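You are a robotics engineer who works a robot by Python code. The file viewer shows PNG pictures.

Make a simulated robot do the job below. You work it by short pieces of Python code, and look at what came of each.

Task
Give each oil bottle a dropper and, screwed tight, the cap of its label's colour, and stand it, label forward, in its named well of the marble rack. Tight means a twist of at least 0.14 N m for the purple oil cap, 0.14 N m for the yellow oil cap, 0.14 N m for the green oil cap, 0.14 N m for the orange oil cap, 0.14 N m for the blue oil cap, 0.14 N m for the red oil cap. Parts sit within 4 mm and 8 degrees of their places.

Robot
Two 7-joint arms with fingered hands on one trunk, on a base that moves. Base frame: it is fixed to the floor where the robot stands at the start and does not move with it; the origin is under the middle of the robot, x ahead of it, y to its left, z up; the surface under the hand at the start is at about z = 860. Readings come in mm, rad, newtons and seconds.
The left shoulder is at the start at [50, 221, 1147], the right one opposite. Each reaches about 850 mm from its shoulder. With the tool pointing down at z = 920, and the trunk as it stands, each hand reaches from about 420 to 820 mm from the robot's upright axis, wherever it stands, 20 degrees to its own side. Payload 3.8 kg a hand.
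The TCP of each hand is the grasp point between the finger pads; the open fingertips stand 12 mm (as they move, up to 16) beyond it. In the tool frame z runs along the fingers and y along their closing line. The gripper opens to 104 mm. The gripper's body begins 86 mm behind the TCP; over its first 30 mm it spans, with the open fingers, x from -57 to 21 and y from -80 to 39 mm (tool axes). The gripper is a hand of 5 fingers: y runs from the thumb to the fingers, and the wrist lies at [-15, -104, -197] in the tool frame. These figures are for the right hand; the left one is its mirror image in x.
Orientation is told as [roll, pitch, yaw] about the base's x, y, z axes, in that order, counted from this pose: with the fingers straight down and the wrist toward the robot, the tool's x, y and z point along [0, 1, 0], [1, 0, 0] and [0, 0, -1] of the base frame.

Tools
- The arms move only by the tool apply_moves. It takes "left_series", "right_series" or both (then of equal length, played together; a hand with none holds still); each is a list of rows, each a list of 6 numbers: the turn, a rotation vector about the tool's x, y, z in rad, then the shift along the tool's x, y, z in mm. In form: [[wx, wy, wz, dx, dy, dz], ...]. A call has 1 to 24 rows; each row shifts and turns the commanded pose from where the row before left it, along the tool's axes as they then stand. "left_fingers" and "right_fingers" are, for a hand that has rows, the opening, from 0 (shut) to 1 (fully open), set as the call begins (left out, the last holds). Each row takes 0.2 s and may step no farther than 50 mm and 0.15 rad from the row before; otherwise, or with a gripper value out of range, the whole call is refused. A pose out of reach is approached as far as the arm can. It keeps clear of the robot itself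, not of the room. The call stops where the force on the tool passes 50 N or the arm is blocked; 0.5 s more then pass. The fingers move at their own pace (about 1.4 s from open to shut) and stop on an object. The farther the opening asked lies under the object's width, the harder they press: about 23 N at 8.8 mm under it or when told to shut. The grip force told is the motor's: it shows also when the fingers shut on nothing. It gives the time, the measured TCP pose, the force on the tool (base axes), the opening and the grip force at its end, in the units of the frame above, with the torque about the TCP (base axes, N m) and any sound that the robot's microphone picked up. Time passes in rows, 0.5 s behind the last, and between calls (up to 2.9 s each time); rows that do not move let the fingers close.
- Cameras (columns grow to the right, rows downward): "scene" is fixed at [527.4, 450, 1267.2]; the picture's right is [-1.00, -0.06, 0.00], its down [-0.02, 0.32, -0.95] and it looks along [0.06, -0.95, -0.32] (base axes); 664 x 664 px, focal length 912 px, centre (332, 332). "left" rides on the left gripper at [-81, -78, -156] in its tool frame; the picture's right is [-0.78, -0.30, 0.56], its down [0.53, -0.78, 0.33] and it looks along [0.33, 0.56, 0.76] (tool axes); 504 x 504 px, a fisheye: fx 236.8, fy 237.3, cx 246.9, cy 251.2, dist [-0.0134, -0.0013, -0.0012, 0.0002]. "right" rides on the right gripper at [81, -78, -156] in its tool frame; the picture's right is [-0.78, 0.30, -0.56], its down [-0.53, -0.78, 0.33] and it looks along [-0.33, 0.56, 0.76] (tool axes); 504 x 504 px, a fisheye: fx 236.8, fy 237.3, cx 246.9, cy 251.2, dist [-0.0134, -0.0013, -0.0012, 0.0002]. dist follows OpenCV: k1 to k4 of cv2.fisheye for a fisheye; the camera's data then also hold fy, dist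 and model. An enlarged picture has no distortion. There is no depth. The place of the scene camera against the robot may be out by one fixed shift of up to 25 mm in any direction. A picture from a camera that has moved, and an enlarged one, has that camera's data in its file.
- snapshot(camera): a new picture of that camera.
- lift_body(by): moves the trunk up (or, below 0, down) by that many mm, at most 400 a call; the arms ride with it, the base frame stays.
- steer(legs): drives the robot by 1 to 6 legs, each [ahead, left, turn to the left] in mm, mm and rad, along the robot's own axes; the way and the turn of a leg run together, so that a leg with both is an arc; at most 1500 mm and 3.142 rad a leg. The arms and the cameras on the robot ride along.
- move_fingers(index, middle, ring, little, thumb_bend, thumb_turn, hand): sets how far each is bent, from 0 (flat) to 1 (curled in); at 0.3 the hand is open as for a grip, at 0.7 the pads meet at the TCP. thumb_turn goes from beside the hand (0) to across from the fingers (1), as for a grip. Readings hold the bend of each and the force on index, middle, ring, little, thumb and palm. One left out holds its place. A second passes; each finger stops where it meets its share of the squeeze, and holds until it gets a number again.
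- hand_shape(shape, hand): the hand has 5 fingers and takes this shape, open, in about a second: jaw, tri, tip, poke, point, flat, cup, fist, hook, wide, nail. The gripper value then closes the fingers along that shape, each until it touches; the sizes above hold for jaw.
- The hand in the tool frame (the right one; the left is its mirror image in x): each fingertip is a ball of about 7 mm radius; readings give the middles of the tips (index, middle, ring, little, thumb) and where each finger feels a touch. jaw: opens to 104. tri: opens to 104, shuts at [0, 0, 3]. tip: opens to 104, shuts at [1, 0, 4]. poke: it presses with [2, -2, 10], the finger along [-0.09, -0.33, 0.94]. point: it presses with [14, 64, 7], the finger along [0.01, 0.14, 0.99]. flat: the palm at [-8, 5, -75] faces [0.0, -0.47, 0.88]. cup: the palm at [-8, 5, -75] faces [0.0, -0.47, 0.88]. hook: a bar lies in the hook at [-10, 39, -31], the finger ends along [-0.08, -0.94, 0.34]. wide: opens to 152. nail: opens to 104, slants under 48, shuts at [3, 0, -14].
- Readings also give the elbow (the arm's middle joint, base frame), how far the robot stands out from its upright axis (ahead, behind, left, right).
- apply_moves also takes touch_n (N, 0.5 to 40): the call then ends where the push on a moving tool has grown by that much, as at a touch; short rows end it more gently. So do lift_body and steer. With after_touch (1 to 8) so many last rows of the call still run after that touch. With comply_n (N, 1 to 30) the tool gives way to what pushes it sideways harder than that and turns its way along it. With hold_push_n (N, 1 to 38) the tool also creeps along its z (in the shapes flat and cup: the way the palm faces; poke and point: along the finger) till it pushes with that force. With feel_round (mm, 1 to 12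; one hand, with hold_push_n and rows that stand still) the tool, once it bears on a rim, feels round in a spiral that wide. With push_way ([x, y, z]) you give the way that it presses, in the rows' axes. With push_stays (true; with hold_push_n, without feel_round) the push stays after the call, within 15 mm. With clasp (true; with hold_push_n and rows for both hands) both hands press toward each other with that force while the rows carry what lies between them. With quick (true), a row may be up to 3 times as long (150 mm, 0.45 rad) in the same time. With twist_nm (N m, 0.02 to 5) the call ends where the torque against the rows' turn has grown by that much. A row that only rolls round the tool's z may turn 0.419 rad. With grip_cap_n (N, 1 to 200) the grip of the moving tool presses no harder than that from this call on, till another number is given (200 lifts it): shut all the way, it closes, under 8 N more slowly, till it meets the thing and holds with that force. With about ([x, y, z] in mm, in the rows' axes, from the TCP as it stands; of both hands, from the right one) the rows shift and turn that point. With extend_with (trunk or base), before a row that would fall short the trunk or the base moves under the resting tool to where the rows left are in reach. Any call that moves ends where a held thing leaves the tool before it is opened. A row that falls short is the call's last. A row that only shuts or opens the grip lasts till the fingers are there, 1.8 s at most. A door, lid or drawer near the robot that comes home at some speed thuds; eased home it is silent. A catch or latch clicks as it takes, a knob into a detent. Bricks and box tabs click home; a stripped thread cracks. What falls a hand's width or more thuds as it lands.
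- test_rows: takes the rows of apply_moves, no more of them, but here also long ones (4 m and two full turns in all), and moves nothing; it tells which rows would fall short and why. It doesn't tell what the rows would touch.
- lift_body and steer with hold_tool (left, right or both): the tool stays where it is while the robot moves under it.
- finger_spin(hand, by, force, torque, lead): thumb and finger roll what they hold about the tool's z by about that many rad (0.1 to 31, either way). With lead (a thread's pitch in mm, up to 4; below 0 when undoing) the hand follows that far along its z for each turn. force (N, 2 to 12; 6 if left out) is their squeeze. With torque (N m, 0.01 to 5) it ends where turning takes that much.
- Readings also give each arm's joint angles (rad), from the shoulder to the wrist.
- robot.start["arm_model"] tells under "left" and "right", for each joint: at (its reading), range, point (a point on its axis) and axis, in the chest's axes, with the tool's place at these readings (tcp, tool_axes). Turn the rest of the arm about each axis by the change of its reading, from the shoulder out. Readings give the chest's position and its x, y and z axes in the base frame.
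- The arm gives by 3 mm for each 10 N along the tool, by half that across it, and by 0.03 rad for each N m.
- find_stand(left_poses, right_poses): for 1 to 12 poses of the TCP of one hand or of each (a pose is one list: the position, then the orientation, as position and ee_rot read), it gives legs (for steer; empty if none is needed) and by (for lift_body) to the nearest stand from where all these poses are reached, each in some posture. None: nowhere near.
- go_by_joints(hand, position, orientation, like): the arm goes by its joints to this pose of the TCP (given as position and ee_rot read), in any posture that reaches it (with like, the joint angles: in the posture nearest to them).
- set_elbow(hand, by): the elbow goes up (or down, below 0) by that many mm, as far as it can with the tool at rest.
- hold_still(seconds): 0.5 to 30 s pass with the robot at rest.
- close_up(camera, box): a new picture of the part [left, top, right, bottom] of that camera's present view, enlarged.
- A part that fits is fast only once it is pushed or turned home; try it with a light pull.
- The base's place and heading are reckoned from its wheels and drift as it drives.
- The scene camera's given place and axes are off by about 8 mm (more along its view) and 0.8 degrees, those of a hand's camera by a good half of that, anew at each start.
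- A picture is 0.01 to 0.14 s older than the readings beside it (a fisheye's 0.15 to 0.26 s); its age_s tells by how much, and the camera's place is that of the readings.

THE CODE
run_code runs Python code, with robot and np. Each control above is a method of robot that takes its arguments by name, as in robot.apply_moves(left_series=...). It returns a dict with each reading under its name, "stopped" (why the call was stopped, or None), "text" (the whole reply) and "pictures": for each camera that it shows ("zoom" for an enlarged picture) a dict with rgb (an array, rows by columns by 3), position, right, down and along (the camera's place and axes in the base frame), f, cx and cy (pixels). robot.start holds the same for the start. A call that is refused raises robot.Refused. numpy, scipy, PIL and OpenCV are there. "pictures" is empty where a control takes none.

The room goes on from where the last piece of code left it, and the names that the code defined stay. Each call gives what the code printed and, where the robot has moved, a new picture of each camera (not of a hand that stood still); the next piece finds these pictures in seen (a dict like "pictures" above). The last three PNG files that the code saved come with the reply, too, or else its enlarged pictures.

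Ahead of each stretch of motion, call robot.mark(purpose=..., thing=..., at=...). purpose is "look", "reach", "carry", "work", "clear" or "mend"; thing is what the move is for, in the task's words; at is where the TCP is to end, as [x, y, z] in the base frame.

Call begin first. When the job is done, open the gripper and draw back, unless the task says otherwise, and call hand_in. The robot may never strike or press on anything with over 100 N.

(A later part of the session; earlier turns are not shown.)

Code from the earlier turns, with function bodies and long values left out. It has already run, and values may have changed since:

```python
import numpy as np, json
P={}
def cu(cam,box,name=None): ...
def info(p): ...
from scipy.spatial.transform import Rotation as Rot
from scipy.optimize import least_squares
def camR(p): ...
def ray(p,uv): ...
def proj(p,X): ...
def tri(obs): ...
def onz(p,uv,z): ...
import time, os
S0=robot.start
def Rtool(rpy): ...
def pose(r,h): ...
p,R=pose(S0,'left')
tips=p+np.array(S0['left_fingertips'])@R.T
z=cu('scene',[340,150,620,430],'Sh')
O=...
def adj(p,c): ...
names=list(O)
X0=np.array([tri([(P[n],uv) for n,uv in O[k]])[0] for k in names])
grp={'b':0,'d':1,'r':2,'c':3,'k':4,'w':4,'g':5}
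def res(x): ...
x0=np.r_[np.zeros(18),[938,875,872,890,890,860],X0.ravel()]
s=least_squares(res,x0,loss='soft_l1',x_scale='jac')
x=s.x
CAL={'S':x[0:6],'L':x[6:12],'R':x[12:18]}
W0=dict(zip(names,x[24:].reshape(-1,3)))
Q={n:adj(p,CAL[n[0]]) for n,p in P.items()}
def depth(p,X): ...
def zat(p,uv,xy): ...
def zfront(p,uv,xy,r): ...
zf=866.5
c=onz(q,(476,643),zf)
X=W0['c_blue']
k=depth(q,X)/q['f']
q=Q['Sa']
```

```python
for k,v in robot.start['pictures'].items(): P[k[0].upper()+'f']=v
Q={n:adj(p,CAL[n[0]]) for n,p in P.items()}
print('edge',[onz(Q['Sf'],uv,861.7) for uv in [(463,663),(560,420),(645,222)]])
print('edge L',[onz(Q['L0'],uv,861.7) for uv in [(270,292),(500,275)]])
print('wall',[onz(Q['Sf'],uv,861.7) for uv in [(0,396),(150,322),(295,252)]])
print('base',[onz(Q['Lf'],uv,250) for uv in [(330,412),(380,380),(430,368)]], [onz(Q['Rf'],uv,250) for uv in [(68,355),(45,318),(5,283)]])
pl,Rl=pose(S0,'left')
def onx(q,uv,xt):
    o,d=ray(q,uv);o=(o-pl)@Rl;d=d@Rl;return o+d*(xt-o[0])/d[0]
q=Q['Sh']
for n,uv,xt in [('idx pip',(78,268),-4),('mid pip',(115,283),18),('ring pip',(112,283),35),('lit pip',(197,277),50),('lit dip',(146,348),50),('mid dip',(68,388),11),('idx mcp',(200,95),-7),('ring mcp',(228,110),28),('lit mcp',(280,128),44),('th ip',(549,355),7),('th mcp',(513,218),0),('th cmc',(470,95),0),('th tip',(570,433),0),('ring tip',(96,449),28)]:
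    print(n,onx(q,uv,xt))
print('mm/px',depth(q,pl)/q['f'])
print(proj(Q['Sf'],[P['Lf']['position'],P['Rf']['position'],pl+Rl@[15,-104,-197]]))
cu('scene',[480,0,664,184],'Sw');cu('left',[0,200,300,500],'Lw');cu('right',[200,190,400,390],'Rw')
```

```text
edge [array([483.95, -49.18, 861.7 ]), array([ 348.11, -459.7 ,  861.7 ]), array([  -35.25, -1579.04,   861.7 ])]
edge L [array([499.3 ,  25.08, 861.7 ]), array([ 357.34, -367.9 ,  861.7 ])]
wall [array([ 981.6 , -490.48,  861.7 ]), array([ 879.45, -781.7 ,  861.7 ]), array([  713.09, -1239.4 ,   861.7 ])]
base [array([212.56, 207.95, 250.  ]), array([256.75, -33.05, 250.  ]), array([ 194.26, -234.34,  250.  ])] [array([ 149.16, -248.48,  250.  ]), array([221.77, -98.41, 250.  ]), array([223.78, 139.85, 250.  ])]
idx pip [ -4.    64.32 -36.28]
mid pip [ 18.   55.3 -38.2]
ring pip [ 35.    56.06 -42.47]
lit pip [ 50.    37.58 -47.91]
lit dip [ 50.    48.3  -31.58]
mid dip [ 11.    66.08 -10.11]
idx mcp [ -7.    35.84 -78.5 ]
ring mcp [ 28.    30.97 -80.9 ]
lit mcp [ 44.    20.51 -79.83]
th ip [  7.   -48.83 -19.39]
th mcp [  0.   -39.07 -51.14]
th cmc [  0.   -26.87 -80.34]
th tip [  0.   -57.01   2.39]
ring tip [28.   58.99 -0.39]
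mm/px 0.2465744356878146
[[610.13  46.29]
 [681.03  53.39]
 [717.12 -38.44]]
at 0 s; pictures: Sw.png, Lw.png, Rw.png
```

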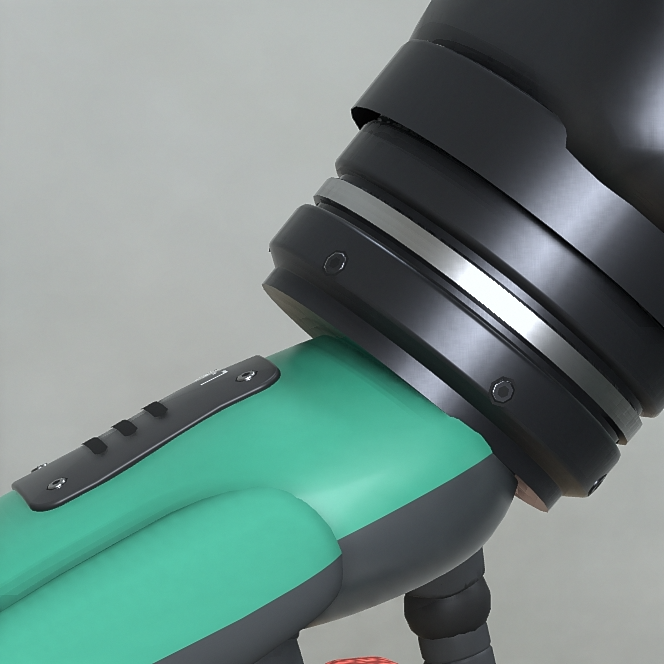

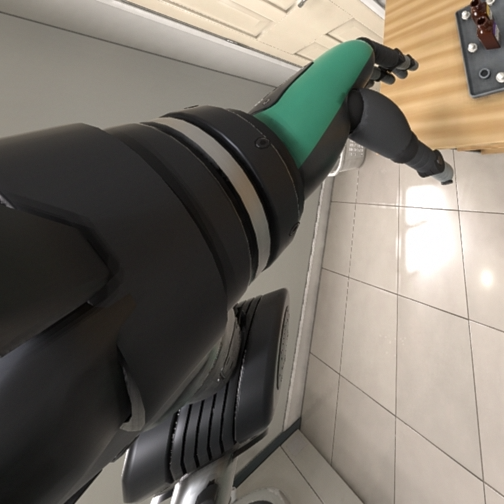

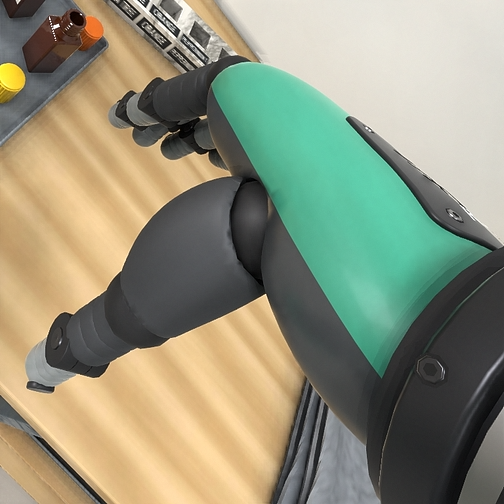

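```python
def show(r,keys=None):
    print(r['text'] if keys is None else {k:r.get(k) for k in keys})
for yaw in [0,0.8,1.57,2.3]:
    r=robot.find_stand(right_poses=[[791,-640,965,0,0,yaw],[817,-359,965,0,0,yaw]])
    print(yaw,r['text'])
r=robot.find_stand(right_poses=[[791,-640,965,0,0,0],[817,-359,965,0,0,0],[760,-137,885,0,0,0],[550,-392,885,0,0,0]]);print(r['text'])
r=robot.test_rows(right_series=[[0,0,0,0,450,0]]);print(r['text'])
r=robot.test_rows(right_series=[[0,0,0,200,400,130]]);print(r['text'])
r=robot.test_rows(right_series=[[0,0,0,200,480,130]]);print(r['text'])
cu('left',[310,350,470,504],'Lb');cu('right',[0,260,130,410],'Rb')
```

```text
0 legs: [[150.0, -150.0, 0.0], [0.0, 0.0, 0.262]]
by: -100.0
0.8 legs: [[75.0, -300.0, 0.0], [0.0, 0.0, 0.524]]
by: -100.0
1.57 legs: None
by: None
2.3 legs: None
by: None
legs: [[150.0, -150.0, 0.0], [0.0, 0.0, 0.262]]
by: 100.0
right hand would fall short: row 1 (row 1: joint 2 at its end (1 is at the shoulder); short by 108.0 mm and 0.0 rad; no clear posture reaches the last pose from here; it does with the base 200.0 mm ahead and 0.0 to the left; with extend_with the robot looks for a place from which the rows are in reach)
right fingertips at the last pose, as now bent (base frame): [[879.0, -431.0, 1086.0], [880.0, -448.0, 1085.0], [880.0, -465.0, 1089.0], [878.0, -480.0, 1108.0], [762.0, -437.0, 1087.0]]
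every row is in reach
right fingertips at the last pose, as now bent (base frame): [[829.0, -231.0, 956.0], [830.0, -248.0, 955.0], [830.0, -265.0, 959.0], [828.0, -280.0, 978.0], [712.0, -237.0, 957.0]]
right hand would fall short: row 1 (row 1: the arm is stretched; short by 86.0 mm and 0.0 rad; no clear posture reaches the last pose from here; it does with the base 100.0 mm ahead and 0.0 to the left and the trunk moved by -150.0; with extend_with the robot looks for a place from which the rows are in reach)
right fingertips at the last pose, as now bent (base frame): [[909.0, -231.0, 956.0], [910.0, -248.0, 955.0], [910.0, -265.0, 959.0], [908.0, -280.0, 978.0], [792.0, -237.0, 957.0]]
at 0 s; pictures: scene, Lb.png, Rb.png
```

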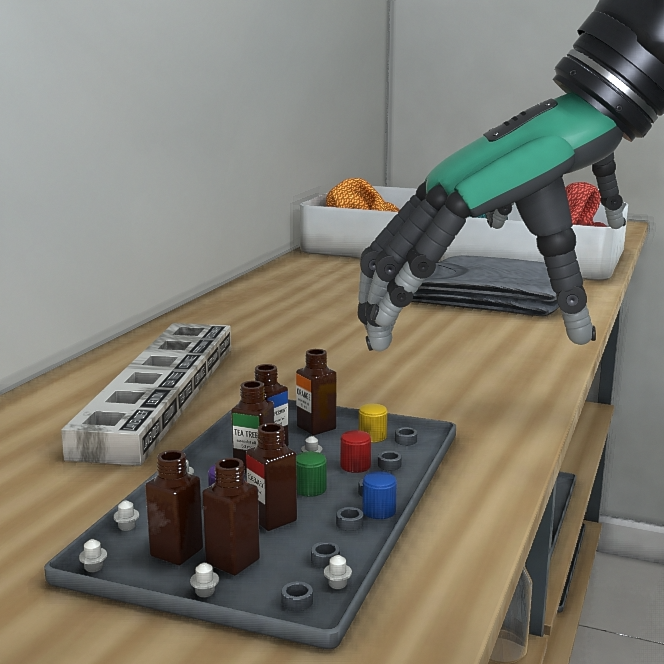

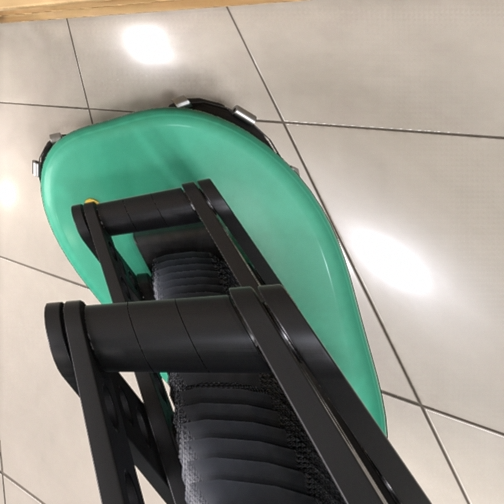

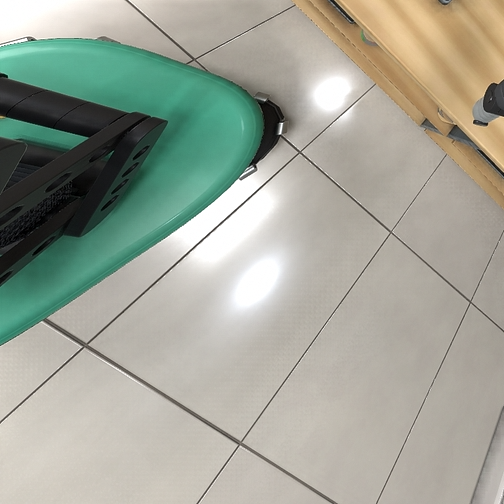

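```python
Q={n:adj(p,CAL[n[0]]) for n,p in P.items()}
print(tri([(Q['Lb'],(245,113)),(Q['Rb'],(282,128))]),tri([(Q['Lb'],(182,101)),(Q['Rb'],(261,96))]))
for z in (150,200,250):
    print(z,[onz(Q['Lb'],uv,z)[:2].round() for uv in [(42,180),(60,147),(100,123),(160,109),(220,115),(280,160),(330,230)]])
    print(z,[onz(Q['Rb'],uv,z)[:2].round() for uv in [(10,45),(60,38),(140,48),(220,75),(260,105),(255,155),(200,205)]])
nT=np.array([0.947,-0.32]);
for z in (100,200,300): print('shelf',z,[onz(Q['Rb'],uv,z)[:2]@nT for uv in [(295,5),(400,105),(500,205)]])
AM=robot.start['arm_model']
def fk(h,q,full=False):
    m=AM[h];R=np.eye(3);t=np.zeros(3);pts=[];axs=[]
    for i in range(7):
        a=np.array(m['axis'][i]);a=a/np.linalg.norm(a);p=np.array(m['point'][i])
        pts.append(R@p+t);axs.append(R@a)
        th=q[i]-m['at'][i];K=np.array([[0,-a[2],a[1]],[a[2],0,-a[0]],[-a[1],a[0],0]])
        Ri=np.eye(3)+np.sin(th)*K+(1-np.cos(th))*K@K
        t=t+R@(p-Ri@p);R=R@Ri
    T=R@np.array(m['tcp'])+t;A=R@np.array(m['tool_axes']).T
    return (T,A,np.array(pts),np.array(axs)) if full else (T,A)
for h in ('left','right'):
    T,A,pts,axs=fk(h,np.zeros(7),True);print(h,T,A.round(2).tolist());print(np.c_[pts,axs])
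    C=np.array(S0['chest axes']).T;T,A=fk(h,S0[h+'_joint angles']);print(C@T+S0['chest position'],S0[h+'_position'])
```

```text
(array([ 173.82, -273.71,  181.34]), [4.0, 4.0]) (array([ 228.83, -176.52,  195.12]), [2.6, 2.6])
150 [array([139., 274.]), array([200., 179.]), array([227.,  38.]), array([ 221., -122.]), array([ 179., -232.]), array([  82., -274.]), array([ -30., -264.])]
150 [array([162., 292.]), array([202., 250.]), array([236., 129.]), array([238., -49.]), array([ 202., -182.]), array([  92., -256.]), array([ -27., -226.])]
200 [array([151., 255.]), array([209., 164.]), array([235.,  30.]), array([ 229., -123.]), array([ 189., -228.]), array([  96., -267.]), array([ -10., -258.])]
200 [array([168., 262.]), array([207., 222.]), array([239., 107.]), array([241., -63.]), array([ 206., -190.]), array([ 101., -261.]), array([ -12., -232.])]
250 [array([163., 237.]), array([218., 150.]), array([243.,  22.]), array([ 237., -123.]), array([ 199., -223.]), array([ 111., -261.]), array([  10., -252.])]
250 [array([174., 233.]), array([211., 195.]), array([241.,  85.]), array([244., -77.]), array([ 211., -197.]), array([ 110., -265.]), array([   3., -238.])]
shelf 100 [np.float64(494.58994646601), np.float64(500.89930510761315), np.float64(495.62888923269895)]
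shelf 200 [np.float64(485.7427102200061), np.float64(491.5002319836501), np.float64(486.69078369786314)]
shelf 300 [np.float64(476.89547397400196), np.float64(482.10115885968713), np.float64(477.75267816302727)]
left [   4.49  206.23 -840.2 ] [[0.0, 0.8, -0.6], [1.0, -0.0, 0.0], [0.0, -0.6, -0.8]]
[[  39.7   152.2     0.2     0.     -1.      0.  ]
 [  39.71  221.2     0.19    1.      0.      0.  ]
 [  39.7   221.18  -87.43   -0.      0.      1.  ]
 [  69.29  221.24 -291.84   -0.     -1.      0.  ]
 [  39.7   221.23 -396.8    -0.     -0.      1.  ]
 [  39.69  221.23 -619.85    0.     -1.     -0.  ]
 [  39.69  221.21 -674.79   -0.     -0.      1.  ]]
[ 483.11  -48.17 1096.24] [483.5, -48.8, 1096.7]
right [   4.76 -206.01 -839.98] [[0.0, 0.8, -0.6], [1.0, -0.0, -0.0], [-0.0, -0.6, -0.8]]
[[  39.7  -151.9     0.3     0.     -1.      0.  ]
 [  39.69 -221.      0.3    -1.     -0.     -0.  ]
 [  39.75 -220.98  -87.27    0.     -0.     -1.  ]
 [  69.39 -220.97 -291.65   -0.     -1.      0.  ]
 [  39.84 -221.   -396.53    0.     -0.     -1.  ]
 [  39.92 -220.99 -619.56   -0.     -1.      0.  ]
 [  39.96 -221.03 -674.57    0.     -0.     -1.  ]]
[ 371.09 -436.7  1088.91] [371.0, -436.2, 1088.7]
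at 0 s; pictures: none, as the robot has not moved
```

```python
robot.mark(purpose='reach',thing='first dropper and oil bottle',at=[572,-127,950])
r=robot.hand_shape(shape='tip',hand='right');print(r['text'])
r=robot.hand_shape(shape='tri',hand='left');print(r['text'])
LAST=r
cu('scene',[340,130,620,410],'Sh2');cu('right',[200,190,400,390],'Rw2')
```

```text
t: 0.9
left_position: [483.4, -48.9, 1096.7]
left_ee_rot: [0.0, -0.001, 0.0]
left_force: [0.2, -0.7, -0.3]
left_wrist_torque: [0.02, 0.0, -0.02]
left_grip_width: 103.6
left_finger_force: 0.1
left_shape: jaw
left_bend: [0.3, 0.3, 0.3, 0.3, 0.3, 0.97]
left_finger forces: [0.0, 0.1, 0.1, 0.0, 0.0, 0.1]
left_fingertips: [[-6.5, 57.9, 2.5], [10.6, 59.0, 3.6], [28.3, 59.5, -0.7], [43.5, 57.7, -18.8], [-0.5, -58.8, 2.7]]
left_joint angles: [1.548, 0.152, -0.981, 1.765, 0.775, -2.011, 1.175]
left_elbow: [341.0, 240.4, 1112.4]
right_position: [370.9, -436.2, 1088.7]
right_ee_rot: [0.0, 0.001, -0.001]
right_force: [0.4, -0.8, -1.1]
right_wrist_torque: [-0.01, -0.01, 0.0]
right_grip_width: 103.3
right_finger_force: 0.0
right_shape: tip
right_bend: [0.31, 0.9, 0.92, 0.92, 0.3, 0.97]
right_finger forces: [0.0, 0.0, 0.1, 0.0, 0.0, 0.0]
right_fingertips: [[0.1, 58.6, 2.9], [-9.7, -3.4, -42.1], [-24.5, -7.2, -50.4], [-35.5, -9.5, -55.1], [-0.7, -59.0, 1.9]]
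right_joint angles: [1.014, 2.241, -0.689, 2.161, 1.993, -0.932, 0.136]
right_elbow: [-61.8, -461.0, 1271.4]
trunk travel left (down, up): [-225.0, 231.0]
robot x, y, heading: [0.2, 1.8, -0.003]
stands out: [559.0, 316.0, 305.0, 530.0]
chest position: [10.9, -0.4, 1151.8]
chest axes: [[0.99, 0.0, -0.141], [0.0, 1.0, 0.0001], [0.141, -0.0001, 0.99]]
t: 1.8
left_position: [483.4, -48.8, 1096.7]
left_ee_rot: [0.0, -0.001, 0.0]
left_force: [-0.2, -0.1, -0.4]
left_wrist_torque: [0.01, 0.03, 0.01]
left_grip_width: 102.3
left_finger_force: 0.1
left_shape: tri
left_bend: [0.31, 0.3, 0.92, 0.92, 0.3, 0.97]
left_finger forces: [0.0, 0.0, 0.1, 0.0, 0.1, 0.1]
left_fingertips: [[-7.6, 58.0, 2.9], [8.8, 59.8, 3.6], [25.0, -8.1, -49.5], [36.4, -8.0, -55.4], [-0.5, -58.8, 2.7]]
left_joint angles: [1.548, 0.152, -0.981, 1.765, 0.775, -2.011, 1.175]
left_elbow: [341.0, 240.4, 1112.4]
right_position: [370.9, -436.2, 1088.7]
right_ee_rot: [0.0, 0.001, -0.001]
right_force: [-0.1, -0.4, -0.2]
right_wrist_torque: [-0.01, -0.01, 0.0]
right_grip_width: 103.8
right_finger_force: 0.1
right_shape: tip
right_bend: [0.3, 0.93, 0.95, 0.96, 0.3, 0.97]
right_finger forces: [0.0, 0.1, 0.0, 0.0, 0.0, 0.0]
right_fingertips: [[0.1, 58.3, 1.7], [-9.2, -3.6, -46.3], [-26.2, -8.9, -54.3], [-35.6, -7.8, -61.9], [0.1, -60.3, 2.6]]
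right_joint angles: [1.014, 2.239, -0.689, 2.161, 1.993, -0.932, 0.134]
right_elbow: [-61.8, -461.0, 1271.4]
trunk travel left (down, up): [-225.0, 231.0]
robot x, y, heading: [0.2, 1.8, -0.003]
stands out: [559.0, 316.0, 305.0, 530.0]
chest position: [10.9, -0.4, 1151.8]
chest axes: [[0.99, 0.0, -0.141], [0.0, 1.0, 0.0001], [0.141, -0.0001, 0.99]]
at 2 s; pictures: scene, Sh2.png, Rw2.png
```

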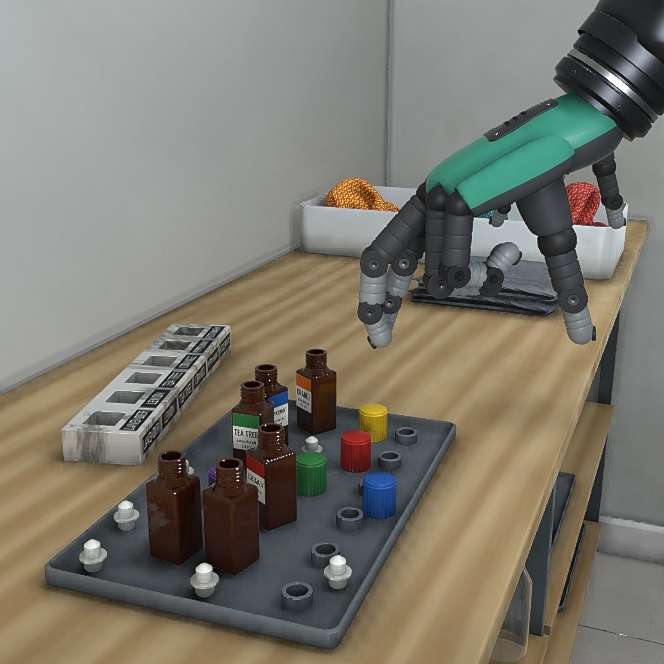

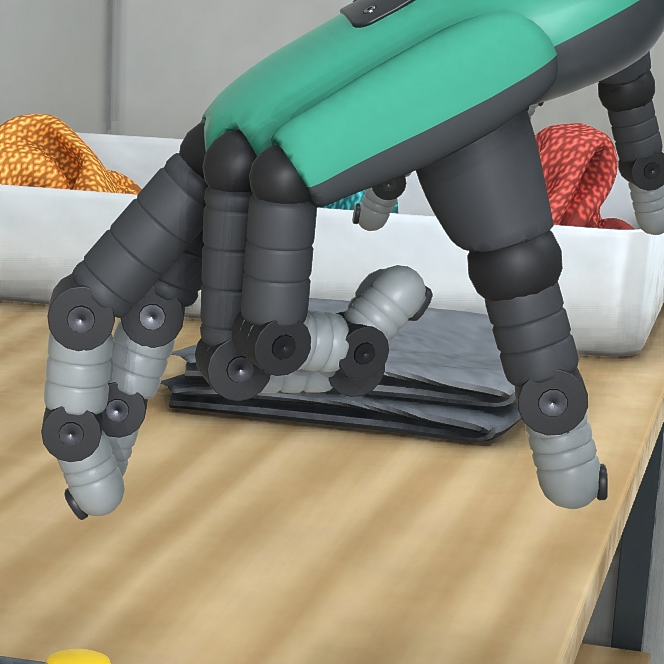

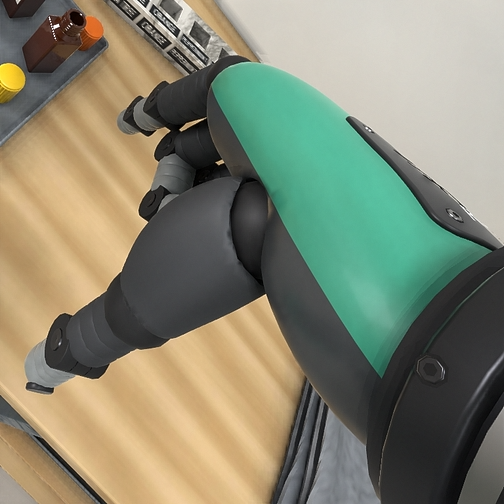

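```python
src=r'''
import numpy as np
from scipy.spatial.transform import Rotation as Rot
D=np.pi/180
def Rz(a): c,s=np.cos(a),np.sin(a); return np.array([[c,-s,0],[s,c,0],[0,0,1.]])
def Ry(a): c,s=np.cos(a),np.sin(a); return np.array([[c,0,s],[0,1,0],[-s,0,c]])
def Rx(a): c,s=np.cos(a),np.sin(a); return np.array([[1,0,0],[0,c,-s],[0,s,c]])
R0=np.array([[0,1,0],[1,0,0],[0,0,-1.]]).T
def Rdown(yaw): return Rz(yaw*D)@R0
def Rside(phi,al):
    h=np.array([np.cos(phi*D),np.sin(phi*D),0]);g=np.array([0,0,-1.]);a=al*D
    z=np.cos(a)*h+np.sin(a)*g;x=-np.sin(a)*h+np.cos(a)*g
    return np.array([x,np.cross(z,x),z]).T
def rpy(R): return Rot.from_matrix(R@R0.T).as_euler('xyz')
LO=np.array([-1.15192,-0.40143,-2.56563,0.03491,-2.86234,-2.00713,-3.00197]);HI=np.array([2.96706,2.56563,2.56563,2.51327,2.86234,2.00713,3.00197])
A0=np.array([[0,0.7986,-0.6018],[1,0,0],[0,-0.6018,-0.7986]])
def wrap(a): return (a+np.pi)%(2*np.pi)-np.pi
def ik(h,T,A,sw):
    """chest frame; sw: elbow swivel, 0 = elbow down, + = outward. returns q, elbow, wrist"""
    s=1 if h=='left' else -1
    S=np.array([39.7,221*s,0.2]);W=T+A@np.array([15*s,-104.4,-197.1])
    v=W-S;d=np.linalg.norm(v);l1=np.hypot(292,29.6);l2=np.hypot(328,29.6)
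    if d>l1+l2-0.01: return None
    q4=np.arccos((d*d-l1*l1-l2*l2)/(2*l1*l2))+np.arctan2(29.6,292)+np.arctan2(29.6,328)
    e0=np.array([29.6,0,-292.]);w0=e0+Ry(-q4)@np.array([-29.6,0,-328.])
    def fr(w,e):
        w=w/np.linalg.norm(w);e=e-w*(e@w);e=e/np.linalg.norm(e);return np.array([w,e,np.cross(w,e)]).T
    u=v/d;dn=np.array([0,0,-1.]);dn=dn-u*(dn@u);dn/=np.linalg.norm(dn);out=s*np.cross(u,dn)
    R3=fr(v,np.cos(sw)*dn+np.sin(sw)*out)@fr(w0,e0).T
    b=np.arcsin(np.clip(-R3[1,2],-1,1));a=np.arctan2(R3[0,2],R3[2,2]);c=np.arctan2(R3[1,0],R3[1,1])
    q1,q2,q3=-a,s*b,s*c
    M=(R3@Ry(-q4)).T@A@A0.T
    b=np.arccos(np.clip(M[2,2],-1,1));a=np.arctan2(M[1,2],M[0,2]);c=np.arctan2(M[2,1],-M[2,0])
    qs=[np.array([q1,q2,q3,q4,s*a,-b,s*c]),np.array([q1,q2,q3,q4,wrap(s*a+np.pi),b,wrap(s*c+np.pi)])]
    return qs,S+R3@e0,W,d
def margin(q): return float(np.min(np.minimum(q-LO,HI-q)))
def chain(pts,step=5.):
    out=[]
    for a,b in zip(pts[:-1],pts[1:]):
        a=np.array(a,float);b=np.array(b,float);n=max(2,int(np.linalg.norm(a[:3]-b[:3])/max(step,0.5*min(a[3],b[3])))+2)
        out+= [a+(b-a)*t for t in np.linspace(0,1,n)]
    return out
_c={}
def hand(h,shape,w,cam=22):
    key=(h,shape,round(w),cam)
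    if key in _c: return _c[key]
    f=w/104.;L=lambda a,b:a+(b-a)*f
    def fin(xm,xt,dz=0): return chain([(xt,L(7,59),3,7),(xt,L(17,65),L(-10,-13),8),((xm+xt)/2,L(30,60),L(-33,-38),8.5),(xm,37,-78+dz,9)])
    def curl(x,xt,y,z): return chain([(x,y+2,-80,9),(x,y,z,8.5),(xt,y-27,z-2,8),(xt,y-36,z-17,7)])
    s=[]
    if shape=='tip': s+=fin(8,0)+curl(-10,-9,33,-29)
    else: s+=fin(8,7.5)+fin(-10,-9)
    s+=curl(-28,-26,28,-32)+curl(-44,-38,20,-38)
    s+=chain([(0,-L(7,59),3,7),(0,-L(19,49),L(-16,-19),9),(0,-L(28,39),L(-48,-51),12),(2,-23,-84,18)])
    for x,y in [(6,30),(-12,32),(-28,27),(-43,18)]: s+=chain([(x,y,-90,15),(-15+(x+15)*0.6,-35,-122,18)])
    s+=chain([(-15,-58,-135,43),(-15,-104,-197,52)])
    if cam: s+=[np.array([81,-78,-156,cam])]+chain([(81,-78,-156,12),(-15,-78,-156,12)])
    s=np.array(s,float)
    if h=='left': s[:,0]*=-1
    _c[key]=s;return s
def place(s,T,A): return np.c_[s[:,:3]@A.T+T,s[:,3]]
def ss(a,b): return float(np.min(np.linalg.norm(a[:,None,:3]-b[None,:,:3],axis=2)-a[:,None,3]-b[None,:,3]))
def sd_cyl(p,xy,r,z0,z1):
    a=np.linalg.norm(p[:,:2]-np.array(xy[:2]),axis=1)-r;b=np.maximum(z0-p[:,2],p[:,2]-z1)
    return np.hypot(np.maximum(a,0),np.maximum(b,0))+np.minimum(np.maximum(a,b),0)-p[:,3]
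def sd_box(p,xy,yaw,hx,hy,z0,z1):
    q=(p[:,:2]-np.array(xy[:2]))@Rz(yaw*D)[:2,:2]
    d=np.c_[np.abs(q)-[hx,hy],np.maximum(z0-p[:,2],p[:,2]-z1)]
    return np.linalg.norm(np.maximum(d,0),axis=1)+np.minimum(d.max(1),0)-p[:,3]
def sd(p,o):
    k=o['k'];xy=o['xy'];z=o['z']
    if k=='b':
        d=np.minimum(sd_box(p,xy,o['yaw'],15,15,z,z+63),sd_cyl(p,xy,11.2,z,z+84.5))
        if o.get('cap'): d=np.minimum(d,sd_cyl(p,xy,14.5,z+60,z+104))
        elif o.get('drop'): d=np.minimum(d,sd_cyl(p,xy,6.3,z+60,z+100))
        return d
    if k=='d': return np.minimum(sd_cyl(p,xy,10.4,z,z+11.6),sd_cyl(p,xy,6.3,z,z+25))
    if k=='c': return sd_cyl(p,xy,14.5,z,z+30.5)
    if k=='r': return sd_cyl(p,xy,11.4,z,z+10)
    if k=='k': return sd_box(p,xy,o['yaw'],39,173,z,z+33.5)
    if k=='g': return p[:,2]-z-p[:,3]
def clear(p,objs,skip=()):
    ds=[(float(sd(p,o).min()),n) for n,o in objs.items() if n not in skip]
    return min(ds)
'''
open('geo.py','w').write(src);exec(src)
for h in ('left','right'):
    q=np.array([0.9,0.5,-0.6,1.3,0.7,-0.8,0.4]);T,A,pts,_=fk(h,q,True)
    best=min(((np.abs(qq-q).max(),sw,qq) for sw in np.arange(-3.1,3.1,0.01) for qq in ik(h,T,A,sw)[0]),key=lambda t:t[0]);print(best)
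LAB={'lav':-122.5,'lemon':-117.,'rose':40.,'tea':76.5,'pep':141.,'ora':41.}
COL={'lav':'purple','lemon':'yellow','rose':'red','tea':'green','pep':'blue','ora':'orange'}
WELL={'lav':1,'lemon':2,'tea':3,'ora':4,'pep':5,'rose':6}
ZF=867.5
OB={}
for k,v in W0.items():
    if k[0]=='b': OB[k[2:]]=dict(k='b',xy=v[:2].copy(),z=ZF,yaw=LAB[k[2:]])
    elif k[0]=='c': OB[k[2:]]=dict(k='c',xy=v[:2].copy(),z=ZF)
    elif k[0] in 'dr': OB[k]=dict(k=k[0],xy=v[:2].copy(),z=ZF)
OB['r4']=dict(k='r',xy=(OB['r3']['xy']+OB['r5']['xy'])/2,z=ZF)
OB['rack']=dict(k='k',xy=np.array([796.,-499.]),z=861.7,yaw=-5.2)
OB['floor']=dict(k='g',xy=None,z=873)
# hand against hand: relative heading
for cam in (22,30):
  for al in (10,20,30,40):
    Lh=place(hand('left','tri',30,cam),np.array([0,0,ZF+45]),Rside(0,al))
    print(cam,al,'floor',round(sd(Lh,OB['floor']).min()),[(d,round(ss(Lh,place(hand('right','tip',36,cam),np.array([0,0,ZF+94]),Rdown(d))))) for d in range(30,331,15)])
```

```text
(np.float64(0.004198148867128215), np.float64(0.7699999999999174), array([ 0.9,  0.5, -0.6,  1.3,  0.7, -0.8,  0.4]))
(np.float64(0.004563544013848619), np.float64(0.7699999999999174), array([ 0.9,  0.5, -0.6,  1.3,  0.7, -0.8,  0.4]))
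22 10 floor -6 [(30, 27), (45, 27), (60, 26), (75, 25), (90, 23), (105, 22), (120, 22), (135, 23), (150, 26), (165, 30), (180, 33), (195, 30), (210, 27), (225, 27), (240, 26), (255, 25), (270, 23), (285, 22), (300, 22), (315, 23), (330, 26)]
22 20 floor 3 [(30, 22), (45, 21), (60, 23), (75, 24), (90, 21), (105, 20), (120, 19), (135, 20), (150, 22), (165, 26), (180, 28), (195, 24), (210, 22), (225, 21), (240, 23), (255, 24), (270, 21), (285, 20), (300, 19), (315, 20), (330, 22)]
22 30 floor 12 [(30, 6), (45, 11), (60, 17), (75, 18), (90, 14), (105, 16), (120, 15), (135, 16), (150, 18), (165, 22), (180, 20), (195, 17), (210, 16), (225, 15), (240, 17), (255, 20), (270, 18), (285, 16), (300, 15), (315, 16), (330, 18)]
22 40 floor 22 [(30, -17), (45, -17), (60, -7), (75, 7), (90, 1), (105, 3), (120, 10), (135, 10), (150, 12), (165, 13), (180, 11), (195, 7), (210, 6), (225, 8), (240, 9), (255, 12), (270, 10), (285, 12), (300, 10), (315, 11), (330, 13)]
30 10 floor -6 [(30, 27), (45, 27), (60, 26), (75, 25), (90, 23), (105, 22), (120, 22), (135, 23), (150, 26), (165, 30), (180, 33), (195, 30), (210, 27), (225, 27), (240, 26), (255, 25), (270, 23), (285, 22), (300, 22), (315, 23), (330, 26)]
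30 20 floor 3 [(30, 22), (45, 21), (60, 23), (75, 22), (90, 21), (105, 20), (120, 19), (135, 20), (150, 22), (165, 26), (180, 28), (195, 24), (210, 22), (225, 21), (240, 23), (255, 24), (270, 21), (285, 20), (300, 19), (315, 20), (330, 22)]
30 30 floor 12 [(30, -2), (45, 3), (60, 14), (75, 2), (90, -2), (105, 10), (120, 15), (135, 16), (150, 18), (165, 22), (180, 20), (195, 17), (210, 16), (225, 15), (240, 17), (255, 20), (270, 18), (285, 16), (300, 15), (315, 16), (330, 18)]
30 40 floor 22 [(30, -25), (45, -25), (60, -15), (75, -2), (90, -15), (105, -13), (120, 4), (135, 10), (150, 12), (165, 13), (180, 11), (195, 7), (210, 6), (225, 8), (240, 9), (255, 12), (270, 10), (285, 12), (300, 10), (315, 11), (330, 13)]
at 2 s; pictures: none, as the robot has not moved
```

```python
thT=np.degrees(np.arctan2(-(348.11-483.95),-(-459.7+49.18)));print(thT)
thT=-18.6
nT=np.array([np.cos(thT*D),np.sin(thT*D)]);vT=np.array([-nT[1],nT[0]]);uE=np.array([483.95,-49.18])@nT;print(uE,np.array([348.11,-459.7])@nT)
outl=np.array([[245,0],[243,80],[238,177],[215,235],[180,282],[110,275]]);outl=np.r_[outl,outl*[1,-1]]
def stand(th,v,gap=30,dz=0):
    sup=(outl@Rz(th*D)[:2,:2].T@nT).max()
    xy=nT*(uE-sup-gap)+vT*v
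    C=Rz(th*D)@np.array(S0['chest axes']).T
    return dict(xy=xy,th=th,C=C,c=np.r_[xy,0]+Rz(th*D)@np.array([11,0,1151.8+dz]))
SW=np.radians(np.arange(-20,121,10))
def reach(st,h,T,A,allsol=False,dmax=612):
    t=st['C'].T@(np.array(T,float)-st['c']);a=st['C'].T@A;out=[]
    for sw in SW:
        r=ik(h,t,a,sw)
        if r is None or r[3]>dmax: return [] if allsol else -1
        E=st['C']@r[1]+st['c'];Wp=st['C']@r[2]+st['c']
        seg=np.array([E+(Wp-E)*k for k in np.linspace(0,1,6)])
        dt=np.hypot(np.maximum(uE-seg[:,:2]@nT,0),np.maximum(seg[:,2]-875,0)).min()-55
        if dt<10: continue
        for j,q in enumerate(r[0]): out.append((margin(q),np.degrees(sw),j,q,E,Wp))
    if allsol: return out
    return max([o[0] for o in out]) if out else -1
def rng(l):
    return (min(l),max(l),len(l)) if l else None
WX={i:W0['w_%d'%i][:2] for i in range(1,7)}
for th in (-18.6,-5,10):
  for v in (0,-80,-160):
    st=stand(th,v);print('---',th,v,st['xy'])
    print(' wells',[rng([y for y in range(-90,181,10) if reach(st,'right',[*WX[i],965],Rdown(y))>0.08]) for i in (1,3,4,6)])
    print(' R',[(n,rng([y for y in range(-90,181,10) if reach(st,'right',[*OB[n]['xy'],z],Rdown(y))>0.08])) for n,z in [('lemon',960),('d1',885),('ora',960),('yellow',890)]])
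    print(' L',[(n,[int(f) for f in wrap((LAB[n]+np.arange(4)*90)*D)/D if reach(st,'left',[*OB[n]['xy'],ZF+46],Rside(f,27))>0.08]) for n in LAB])
```

```text
18.309245252092026
474.35894085541804 476.55325569275965
--- -18.6 0 [188.95 -63.59]
 wells [(-70, 40, 12), (-70, 30, 11), (-70, 10, 9), (-40, -40, 1)]
 R [('lemon', (-90, 120, 22)), ('d1', (-60, 80, 15)), ('ora', (-90, 160, 26)), ('yellow', (-90, 180, 28))]
 L [('lav', [-122, -32]), ('lemon', [-117, -27]), ('rose', [-140, -49]), ('tea', [-103]), ('pep', [-129, -39]), ('ora', [-139, -49])]
--- -18.6 -80 [ 163.43 -139.41]
 wells [(-50, 40, 10), (-60, 30, 10), (-60, 20, 9), (-50, -10, 5)]
 R [('lemon', (-60, 100, 17)), ('d1', (-20, 60, 9)), ('ora', (-90, 160, 26)), ('yellow', (-90, 180, 28))]
 L [('lav', [-122, -32]), ('lemon', [-117, -27]), ('rose', [-140, -49]), ('tea', [-103, -13]), ('pep', [-129, -39]), ('ora', [-139, -49])]
--- -18.6 -160 [ 137.91 -215.23]
 wells [(-20, 20, 5), (-40, 20, 7), (-50, 20, 8), (-50, 0, 6)]
 R [('lemon', (-10, 80, 10)), ('d1', None), ('ora', (-90, 160, 26)), ('yellow', (-90, 180, 28))]
 L [('lav', [-122, -32]), ('lemon', [-117, -27]), ('rose', [-140]), ('tea', [-103, -13]), ('pep', [-129, -39]), ('ora', [-139, -49])]
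--- -5 0 [162.46 -54.67]
 wells [(-90, 60, 16), (-90, 40, 14), (-90, 20, 12), (-70, -10, 7)]
 R [('lemon', (-90, 150, 25)), ('d1', (-90, 100, 20)), ('ora', (-90, 180, 28)), ('yellow', (-90, 180, 28))]
 L [('lav', [-122, -32]), ('lemon', [-117, -27]), ('rose', [-140, -49]), ('tea', [-103]), ('pep', [-129]), ('ora', [-139])]
--- -5 -80 [ 136.94 -130.49]
 wells [(-70, 50, 13), (-80, 40, 13), (-80, 30, 12), (-70, 0, 8)]
 R [('lemon', (-90, 120, 22)), ('d1', (-60, 80, 15)), ('ora', (-90, 180, 28)), ('yellow', (-90, 180, 28))]
 L [('lav', [-122, -32]), ('lemon', [-117, -27]), ('rose', [-140, -49]), ('tea', [-103]), ('pep', [-129, -39]), ('ora', [-139, -49])]
--- -5 -160 [ 111.43 -206.32]
 wells [(-40, 40, 9), (-60, 40, 11), (-70, 30, 11), (-70, 10, 9)]
 R [('lemon', (-50, 90, 15)), ('d1', (-20, 50, 8)), ('ora', (-90, 170, 27)), ('yellow', (-90, 180, 28))]
 L [('lav', [-122, -32]), ('lemon', [-117, -27]), ('rose', [-140, -49]), ('tea', [-103, -13]), ('pep', [-129, -39]), ('ora', [-139, -49])]
--- 10 0 [135.63 -45.64]
 wells [(-90, 70, 17), (-90, 50, 15), (-90, 30, 13), (-80, -10, 8)]
 R [('lemon', (-90, 170, 27)), ('d1', (-90, 120, 22)), ('ora', (-80, 150, 23)), ('yellow', (-80, 180, 22))]
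 L [('lav', [-122, -32]), ('lemon', [-117, -27]), ('rose', [-49]), ('tea', [-103]), ('pep', []), ('ora', [])]
--- 10 -80 [ 110.11 -121.46]
 wells [(-90, 60, 16), (-90, 50, 15), (-90, 40, 14), (-80, 10, 10)]
 R [('lemon', (-90, 140, 24)), ('d1', (-80, 100, 19)), ('ora', (-90, 180, 28)), ('yellow', (-90, 180, 23))]
 L [('lav', [-122, -32]), ('lemon', [-117, -27]), ('rose', [-49]), ('tea', [-103]), ('pep', []), ('ora', [])]
--- 10 -160 [  84.59 -197.29]
 wells [(-70, 60, 14), (-80, 50, 14), (-80, 50, 14), (-80, 20, 11)]
 R [('lemon', (-80, 110, 20)), ('d1', (-40, 80, 13)), ('ora', (-90, 180, 28)), ('yellow', (-90, 180, 28))]
 L [('lav', [-122, -32]), ('lemon', [-27]), ('rose', [-49]), ('tea', [-103]), ('pep', [-39]), ('ora', [-49])]
at 2 s; pictures: none, as the robot has not moved
```

```python
import itertools,functools
o,d=ray(Q['Lb'],(160,300));print('knee',o+d*(0-o[1])/d[1])
st=stand(-5,-80)
YS=list(range(-90,181,10))
def perobj(p): return {n:float(sd(p,o).min()) for n,o in OB.items() if n!='floor'}
RP={}
for n,o in OB.items():
    if o['k'] in 'dc':
        z=ZF+(16 if o['k']=='d' else 18.5);w=28 if o['k']=='d' else 42
        for y in YS:
            if reach(st,'right',[*o['xy'],z],Rdown(y))>0.1:
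                p=place(hand('right','tip',w),np.array([*o['xy'],z]),Rdown(y));RP[n,y]=(perobj(p),p)
LP={}
for b in LAB:
    for f in wrap((LAB[b]+np.arange(4)*90)*D)/D:
        for al in (25,32):
            T=np.array([*OB[b]['xy'],ZF+46])
            if reach(st,'left',T,Rside(f,al))>0.08:
                p=place(hand('left','tri',44),T,Rside(f,al));LP[b,round(f),al]=(perobj(p),p)
def cl(dct,gone): 
    return min((v,n) for n,v in dct.items() if n not in gone)
for k,v in LP.items(): print(k,sorted([(round(c),n) for n,c in v[0].items() if c<12 and n!=k[0]]))
for n in OB:
    if OB[n]['k'] in 'dc':
        print(n,[(y,round(cl(RP[n,y][0],{n})[0]),cl(RP[n,y][0],{n})[1][:4]) for y in YS[::2] if (n,y) in RP])
```

```text
knee [131.7    0.   663.48]
('lav', -123, 25) [(-17, 'lemon'), (-3, 'd3')]
('lav', -123, 32) [(-17, 'lemon'), (3, 'd3')]
('lav', -33, 25) [(7, 'r1'), (8, 'd3'), (9, 'd4')]
('lav', -33, 32) [(8, 'd3'), (12, 'r1')]
('lemon', -117, 25) [(-7, 'lav'), (5, 'd1')]
('lemon', -117, 32) [(-7, 'lav'), (7, 'd1')]
('lemon', -27, 25) [(-17, 'lav'), (-3, 'd3')]
('lemon', -27, 32) [(-16, 'lav'), (-1, 'd3')]
('rose', -140, 25) [(-18, 'lemon'), (-17, 'lav'), (2, 'purple')]
('rose', -140, 32) [(-16, 'lav'), (-16, 'lemon'), (3, 'purple')]
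('rose', -50, 25) [(-8, 'lav'), (6, 'd4')]
('rose', -50, 32) [(-7, 'lav')]
('tea', -103, 25) [(-24, 'lav'), (-11, 'rose'), (-7, 'purple'), (11, 'lemon'), (12, 'd5')]
('tea', -103, 32) [(-11, 'rose'), (-10, 'lav'), (-6, 'purple')]
('pep', -129, 25) [(-25, 'lemon'), (-14, 'tea'), (-13, 'lav'), (3, 'rose'), (8, 'd5')]
('pep', -129, 32) [(-15, 'tea'), (-3, 'lemon'), (3, 'lav'), (6, 'rose')]
('pep', -39, 25) [(-22, 'tea'), (-6, 'd6'), (-3, 'green'), (8, 'ora'), (9, 'red')]
('pep', -39, 32) [(-22, 'tea'), (1, 'd6'), (5, 'green'), (8, 'ora'), (12, 'red')]
('ora', -139, 25) [(-19, 'tea'), (-16, 'pep'), (-7, 'rose'), (-1, 'lemon'), (9, 'lav'), (11, 'orange')]
('ora', -139, 32) [(-17, 'pep'), (-16, 'tea'), (4, 'rose')]
('ora', -49, 25) [(-5, 'red'), (0, 'pep'), (0, 'yellow'), (11, 'd6')]
('ora', -49, 32) [(1, 'pep'), (3, 'red'), (4, 'yellow')]
d1 [(-50, -3, 'lemo'), (-30, 4, 'lemo'), (-10, 14, 'lemo'), (10, 5, 'lemo'), (30, 1, 'lemo'), (50, 7, 'lemo'), (70, 17, 'lemo')]
d2 [(-70, 9, 'lemo'), (-50, 5, 'lemo'), (-30, 3, 'lemo'), (-10, 5, 'lemo'), (10, 13, 'lemo'), (30, 23, 'lemo'), (50, 25, 'd1'), (70, 19, 'd1'), (90, 16, 'lemo')]
d3 [(-70, -18, 'lav'), (-50, -18, 'lav'), (-30, -17, 'lav'), (-10, -16, 'lav'), (10, -13, 'lav'), (30, -8, 'lemo'), (50, -12, 'lav'), (70, -13, 'lav'), (90, -9, 'lav'), (110, -3, 'lav'), (130, -1, 'lemo')]
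d4 [(-90, -2, 'r2'), (-70, -3, 'r2'), (-50, -1, 'r2'), (-30, 5, 'r2'), (-10, 10, 'r1'), (10, 3, 'r1'), (30, -1, 'r1'), (50, -2, 'r1'), (70, 3, 'r1'), (90, -2, 'r2'), (110, -3, 'r2'), (130, -1, 'r2'), (150, 5, 'r2'), (170, 10, 'r1')]
d5 [(-90, -5, 'tea'), (-70, -1, 'tea'), (-50, 3, 'tea'), (-30, 6, 'tea'), (-10, 11, 'purp'), (10, 11, 'tea'), (30, 6, 'tea'), (50, 11, 'tea'), (70, 21, 'tea'), (90, 24, 'purp'), (110, 13, 'purp')]
d6 [(-90, 7, 'ora'), (-70, 1, 'pep'), (-50, -10, 'pep'), (-30, -8, 'pep'), (-10, -6, 'pep'), (10, -11, 'pep'), (30, -17, 'pep'), (50, -15, 'pep'), (70, -10, 'pep'), (90, -15, 'tea'), (110, -11, 'tea'), (130, -7, 'tea'), (150, -6, 'red'), (170, -8, 'red')]
green [(-90, 10, 'rose'), (-70, 14, 'd6'), (-50, 5, 'tea'), (-30, 0, 'tea'), (-10, 7, 'tea'), (10, 4, 'tea'), (30, -4, 'tea'), (50, -7, 'rose'), (70, -1, 'rose'), (90, -2, 'rose'), (110, -3, 'rose'), (130, -10, 'rose'), (150, -3, 'rose'), (170, -1, 'rose')]
red [(-90, 11, 'r4'), (-70, 9, 'r4'), (-50, 10, 'd6'), (-30, 0, 'd6'), (-10, -3, 'd6'), (10, -2, 'r5'), (30, -1, 'r5'), (50, 3, 'gree'), (70, 7, 'gree'), (90, 11, 'r4'), (110, 9, 'r4'), (130, 10, 'd6'), (150, 3, 'd6'), (170, -2, 'r5')]
yellow [(-90, 17, 'red'), (-70, 13, 'r6'), (-50, 4, 'r6'), (-30, -9, 'ora'), (-10, -2, 'ora'), (10, -1, 'r6'), (30, -4, 'ora'), (50, -11, 'ora'), (70, -6, 'ora'), (90, -2, 'ora'), (110, 6, 'ora'), (130, 4, 'r6'), (150, -2, 'ora'), (170, -2, 'r6')]
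blue [(-90, -2, 'r4'), (-70, -2, 'r4'), (-50, 0, 'r4'), (-30, 8, 'r4'), (-10, 11, 'r3'), (10, 2, 'r3'), (30, -2, 'r3'), (50, -2, 'r3'), (70, 0, 'r3'), (90, -2, 'r4'), (110, -2, 'r4'), (130, 0, 'r4'), (150, 8, 'r4'), (170, 11, 'r3')]
purple [(-90, -5, 'rose'), (-70, 0, 'rose'), (-50, -9, 'rose'), (-30, -7, 'rose'), (-10, -2, 'rose'), (10, 7, 'rose'), (30, 11, 'tea'), (50, 13, 'tea'), (70, 10, 'tea'), (90, 11, 'tea'), (110, 0, 'rose'), (130, -13, 'rose'), (150, -12, 'rose')]
orange [(-90, 9, 'ora'), (-70, 16, 'ora'), (-50, 9, 'ora'), (-30, 7, 'ora'), (-10, 13, 'ora'), (10, 21, 'ora'), (30, 31, 'ora'), (50, 35, 'pep'), (70, 22, 'pep'), (90, 11, 'pep'), (110, 12, 'pep'), (130, 3, 'ora')]
at 2 s; pictures: none, as the robot has not moved
```

```python
print(robot.test_rows(right_series=[[0,0,1.0,0,100,0]])['text'])
src2=r'''
from scipy.interpolate import PchipInterpolator, CubicSpline
from scipy.spatial.transform import Slerp
def tool(h,r=None):
    r=r or LAST
    return np.array(r[h+'_position'],float),Rtool(r[h+'_ee_rot'])
def dense(way,blend=25.):
    """way: list of (T,A). polyline with rounded corners, returned densely"""
    Ts=[];qs=[]
    for (a,A),(b,B) in zip(way[:-1],way[1:]):
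        rv=Rot.from_matrix(A.T@B).as_rotvec();L=max(np.linalg.norm(np.array(b)-a),np.linalg.norm(rv)*300,1e-3)
        n=max(2,int(L/1.0))
        for t in np.arange(n)/n: Ts.append(np.array(a)+(np.array(b)-a)*t);qs.append(Rot.from_matrix(A)*Rot.from_rotvec(rv*t))
    Ts.append(np.array(way[-1][0],float));qs.append(Rot.from_matrix(way[-1][1]))
    Ts=np.array(Ts);q=np.array([x.as_quat() for x in qs])
    for i in range(1,len(q)):
        if q[i]@q[i-1]<0: q[i]*=-1
    X=np.c_[Ts,q];Y=X.copy();N=len(X)
    for i in range(N):
        k=int(min(blend,i,N-1-i))
        if k>0: Y[i]=X[i-k:i+k+1].mean(0)
    return Y
def sample(way,n=None,blend=25.,vmax=42.,wmax=0.135,ease=(1,1)):
    Y=dense(way,blend);R=Rot.from_quat(Y[:,3:])
    ds=np.maximum(np.linalg.norm(np.diff(Y[:,:3],axis=0),axis=1)/vmax,(R[:-1].inv()*R[1:]).magnitude()/wmax)+1e-9
    s=np.r_[0,np.cumsum(ds)];S=s[-1]
    def prof(m):
        w=np.ones(m)
        for i,f in enumerate((0.3,0.65)):
            if m>2*i+1:
                if ease[0]: w[i]=min(w[i],f)
                if ease[1]: w[m-1-i]=min(w[m-1-i],f)
        return w
    m=1
    while prof(m).sum()<S: m+=1
    if n is not None: m=max(m,n)
    w=prof(m);u=np.cumsum(w)/w.sum()*S
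    Z=np.array([np.interp(u,s,Y[:,j]) for j in range(7)]).T
    return [(z[:3],Rot.from_quat(z[3:]).as_matrix()) for z in Z]
def rows(start,poses):
    T,A=start;out=[]
    for T2,A2 in poses:
        out.append([float(v) for v in np.r_[Rot.from_matrix(A.T@A2).as_rotvec(),A.T@(T2-T)]]);T,A=T2,A2
    return out
def brief(r,hs=('left','right')):
    print('t',r.get('t'),'stopped:',r.get('stopped'))
    for h in hs:
        print(' ',h,r[h+'_position'],'rpy',np.degrees(r[h+'_ee_rot']).round(1),'F',r[h+'_force'],'M',r[h+'_wrist_torque'],'w',r[h+'_grip_width'],'grip',r[h+'_finger_force'],r[h+'_finger forces'])
        print('     q',r[h+'_joint angles'],'elbow',r[h+'_elbow'],'tips',[r[h+'_fingertips'][i] for i in ((0,1,4) if h=='left' else (0,4))])
    known=set(S0.keys())
    for l in r['text'].split('\n'):
        if l.split(':')[0] not in known: print('  >',l)
def do(fn,hs=('left','right'),**kw):
    global LAST
    r=getattr(robot,fn)(**kw);LAST=r;LOG.append((fn,kw,{k:v for k,v in r.items() if k!='pictures'}));brief(r,hs);return r
'''
open('mot.py','w').write(src2);exec(src2);LOG=[]
print(len(sample([(np.zeros(3),R0),(np.array([0,0,100.]),R0),(np.array([200,0,100.]),Rdown(60))])))
```

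```text
every row is in reach
right fingertips at the last pose, as now bent (base frame): [[503.0, -485.0, 1087.0], [461.0, -438.0, 1136.0], [445.0, -444.0, 1144.0], [436.0, -450.0, 1151.0], [438.0, -386.0, 1087.0]]
12
at 2 s; pictures: scene
```

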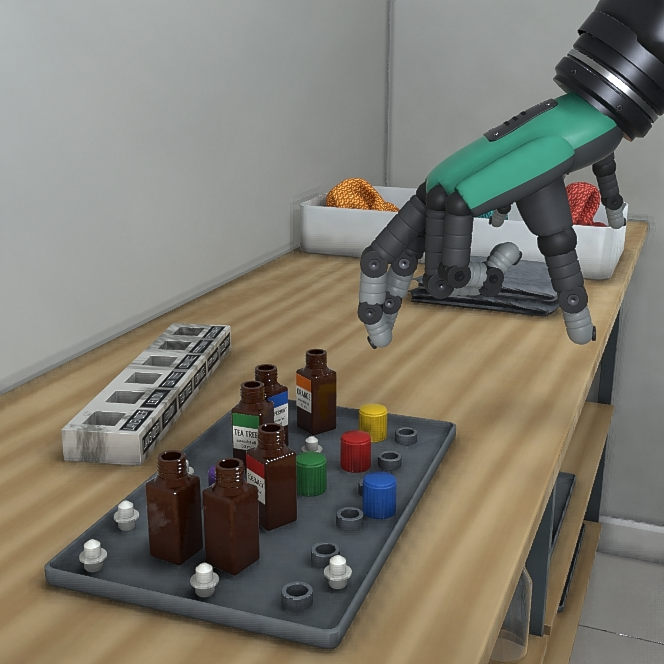

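```python
robot.mark(purpose='reach',thing='oil bottles on the tray and the marble rack',at=[469,-597,1089])
r=do('steer',legs=[[142,-126,-0.084]])
print(r['robot x, y, heading'],r['stands out'],r['chest position'],r['chest axes'])
```

```text
t 4.0 stopped: None
  left [616.0, -218.2, 1094.7] rpy [-0.1  0.1 -4.9] F [0.7, 0.7, -1.1] M [0.04, 0.02, -0.04] w 102.3 grip 0.0 [0.0, 0.0, 0.0, 0.0, 0.1, 0.1]
     q [1.548, 0.152, -0.981, 1.763, 0.775, -2.011, 1.175] elbow [499.6, 82.9, 1118.8] tips [[-7.6, 58.0, 2.9], [8.8, 59.8, 3.6], [-0.4, -59.5, 2.0]]
  right [471.7, -596.4, 1087.6] rpy [ 0.1  0.1 -4.9] F [0.8, 0.5, 0.3] M [0.01, 0.01, 0.0] w 103.8 grip 0.1 [0.0, 0.0, 0.1, 0.0, 0.1, 0.1]
     q [1.014, 2.239, -0.691, 2.161, 1.993, -0.932, 0.134] elbow [34.7, -582.5, 1272.1] tips [[0.0, 57.4, 1.9], [0.1, -60.3, 2.6]]
[135.9, -126.6, -0.081] [560.0, 377.0, 359.0, 531.0] [148.7, -130.5, 1152.8] [[0.9864, -0.0833, -0.1417], [0.0843, 0.9964, 0.0009], [0.1412, -0.0129, 0.9899]]
at 4 s; pictures: scene, right, left
```

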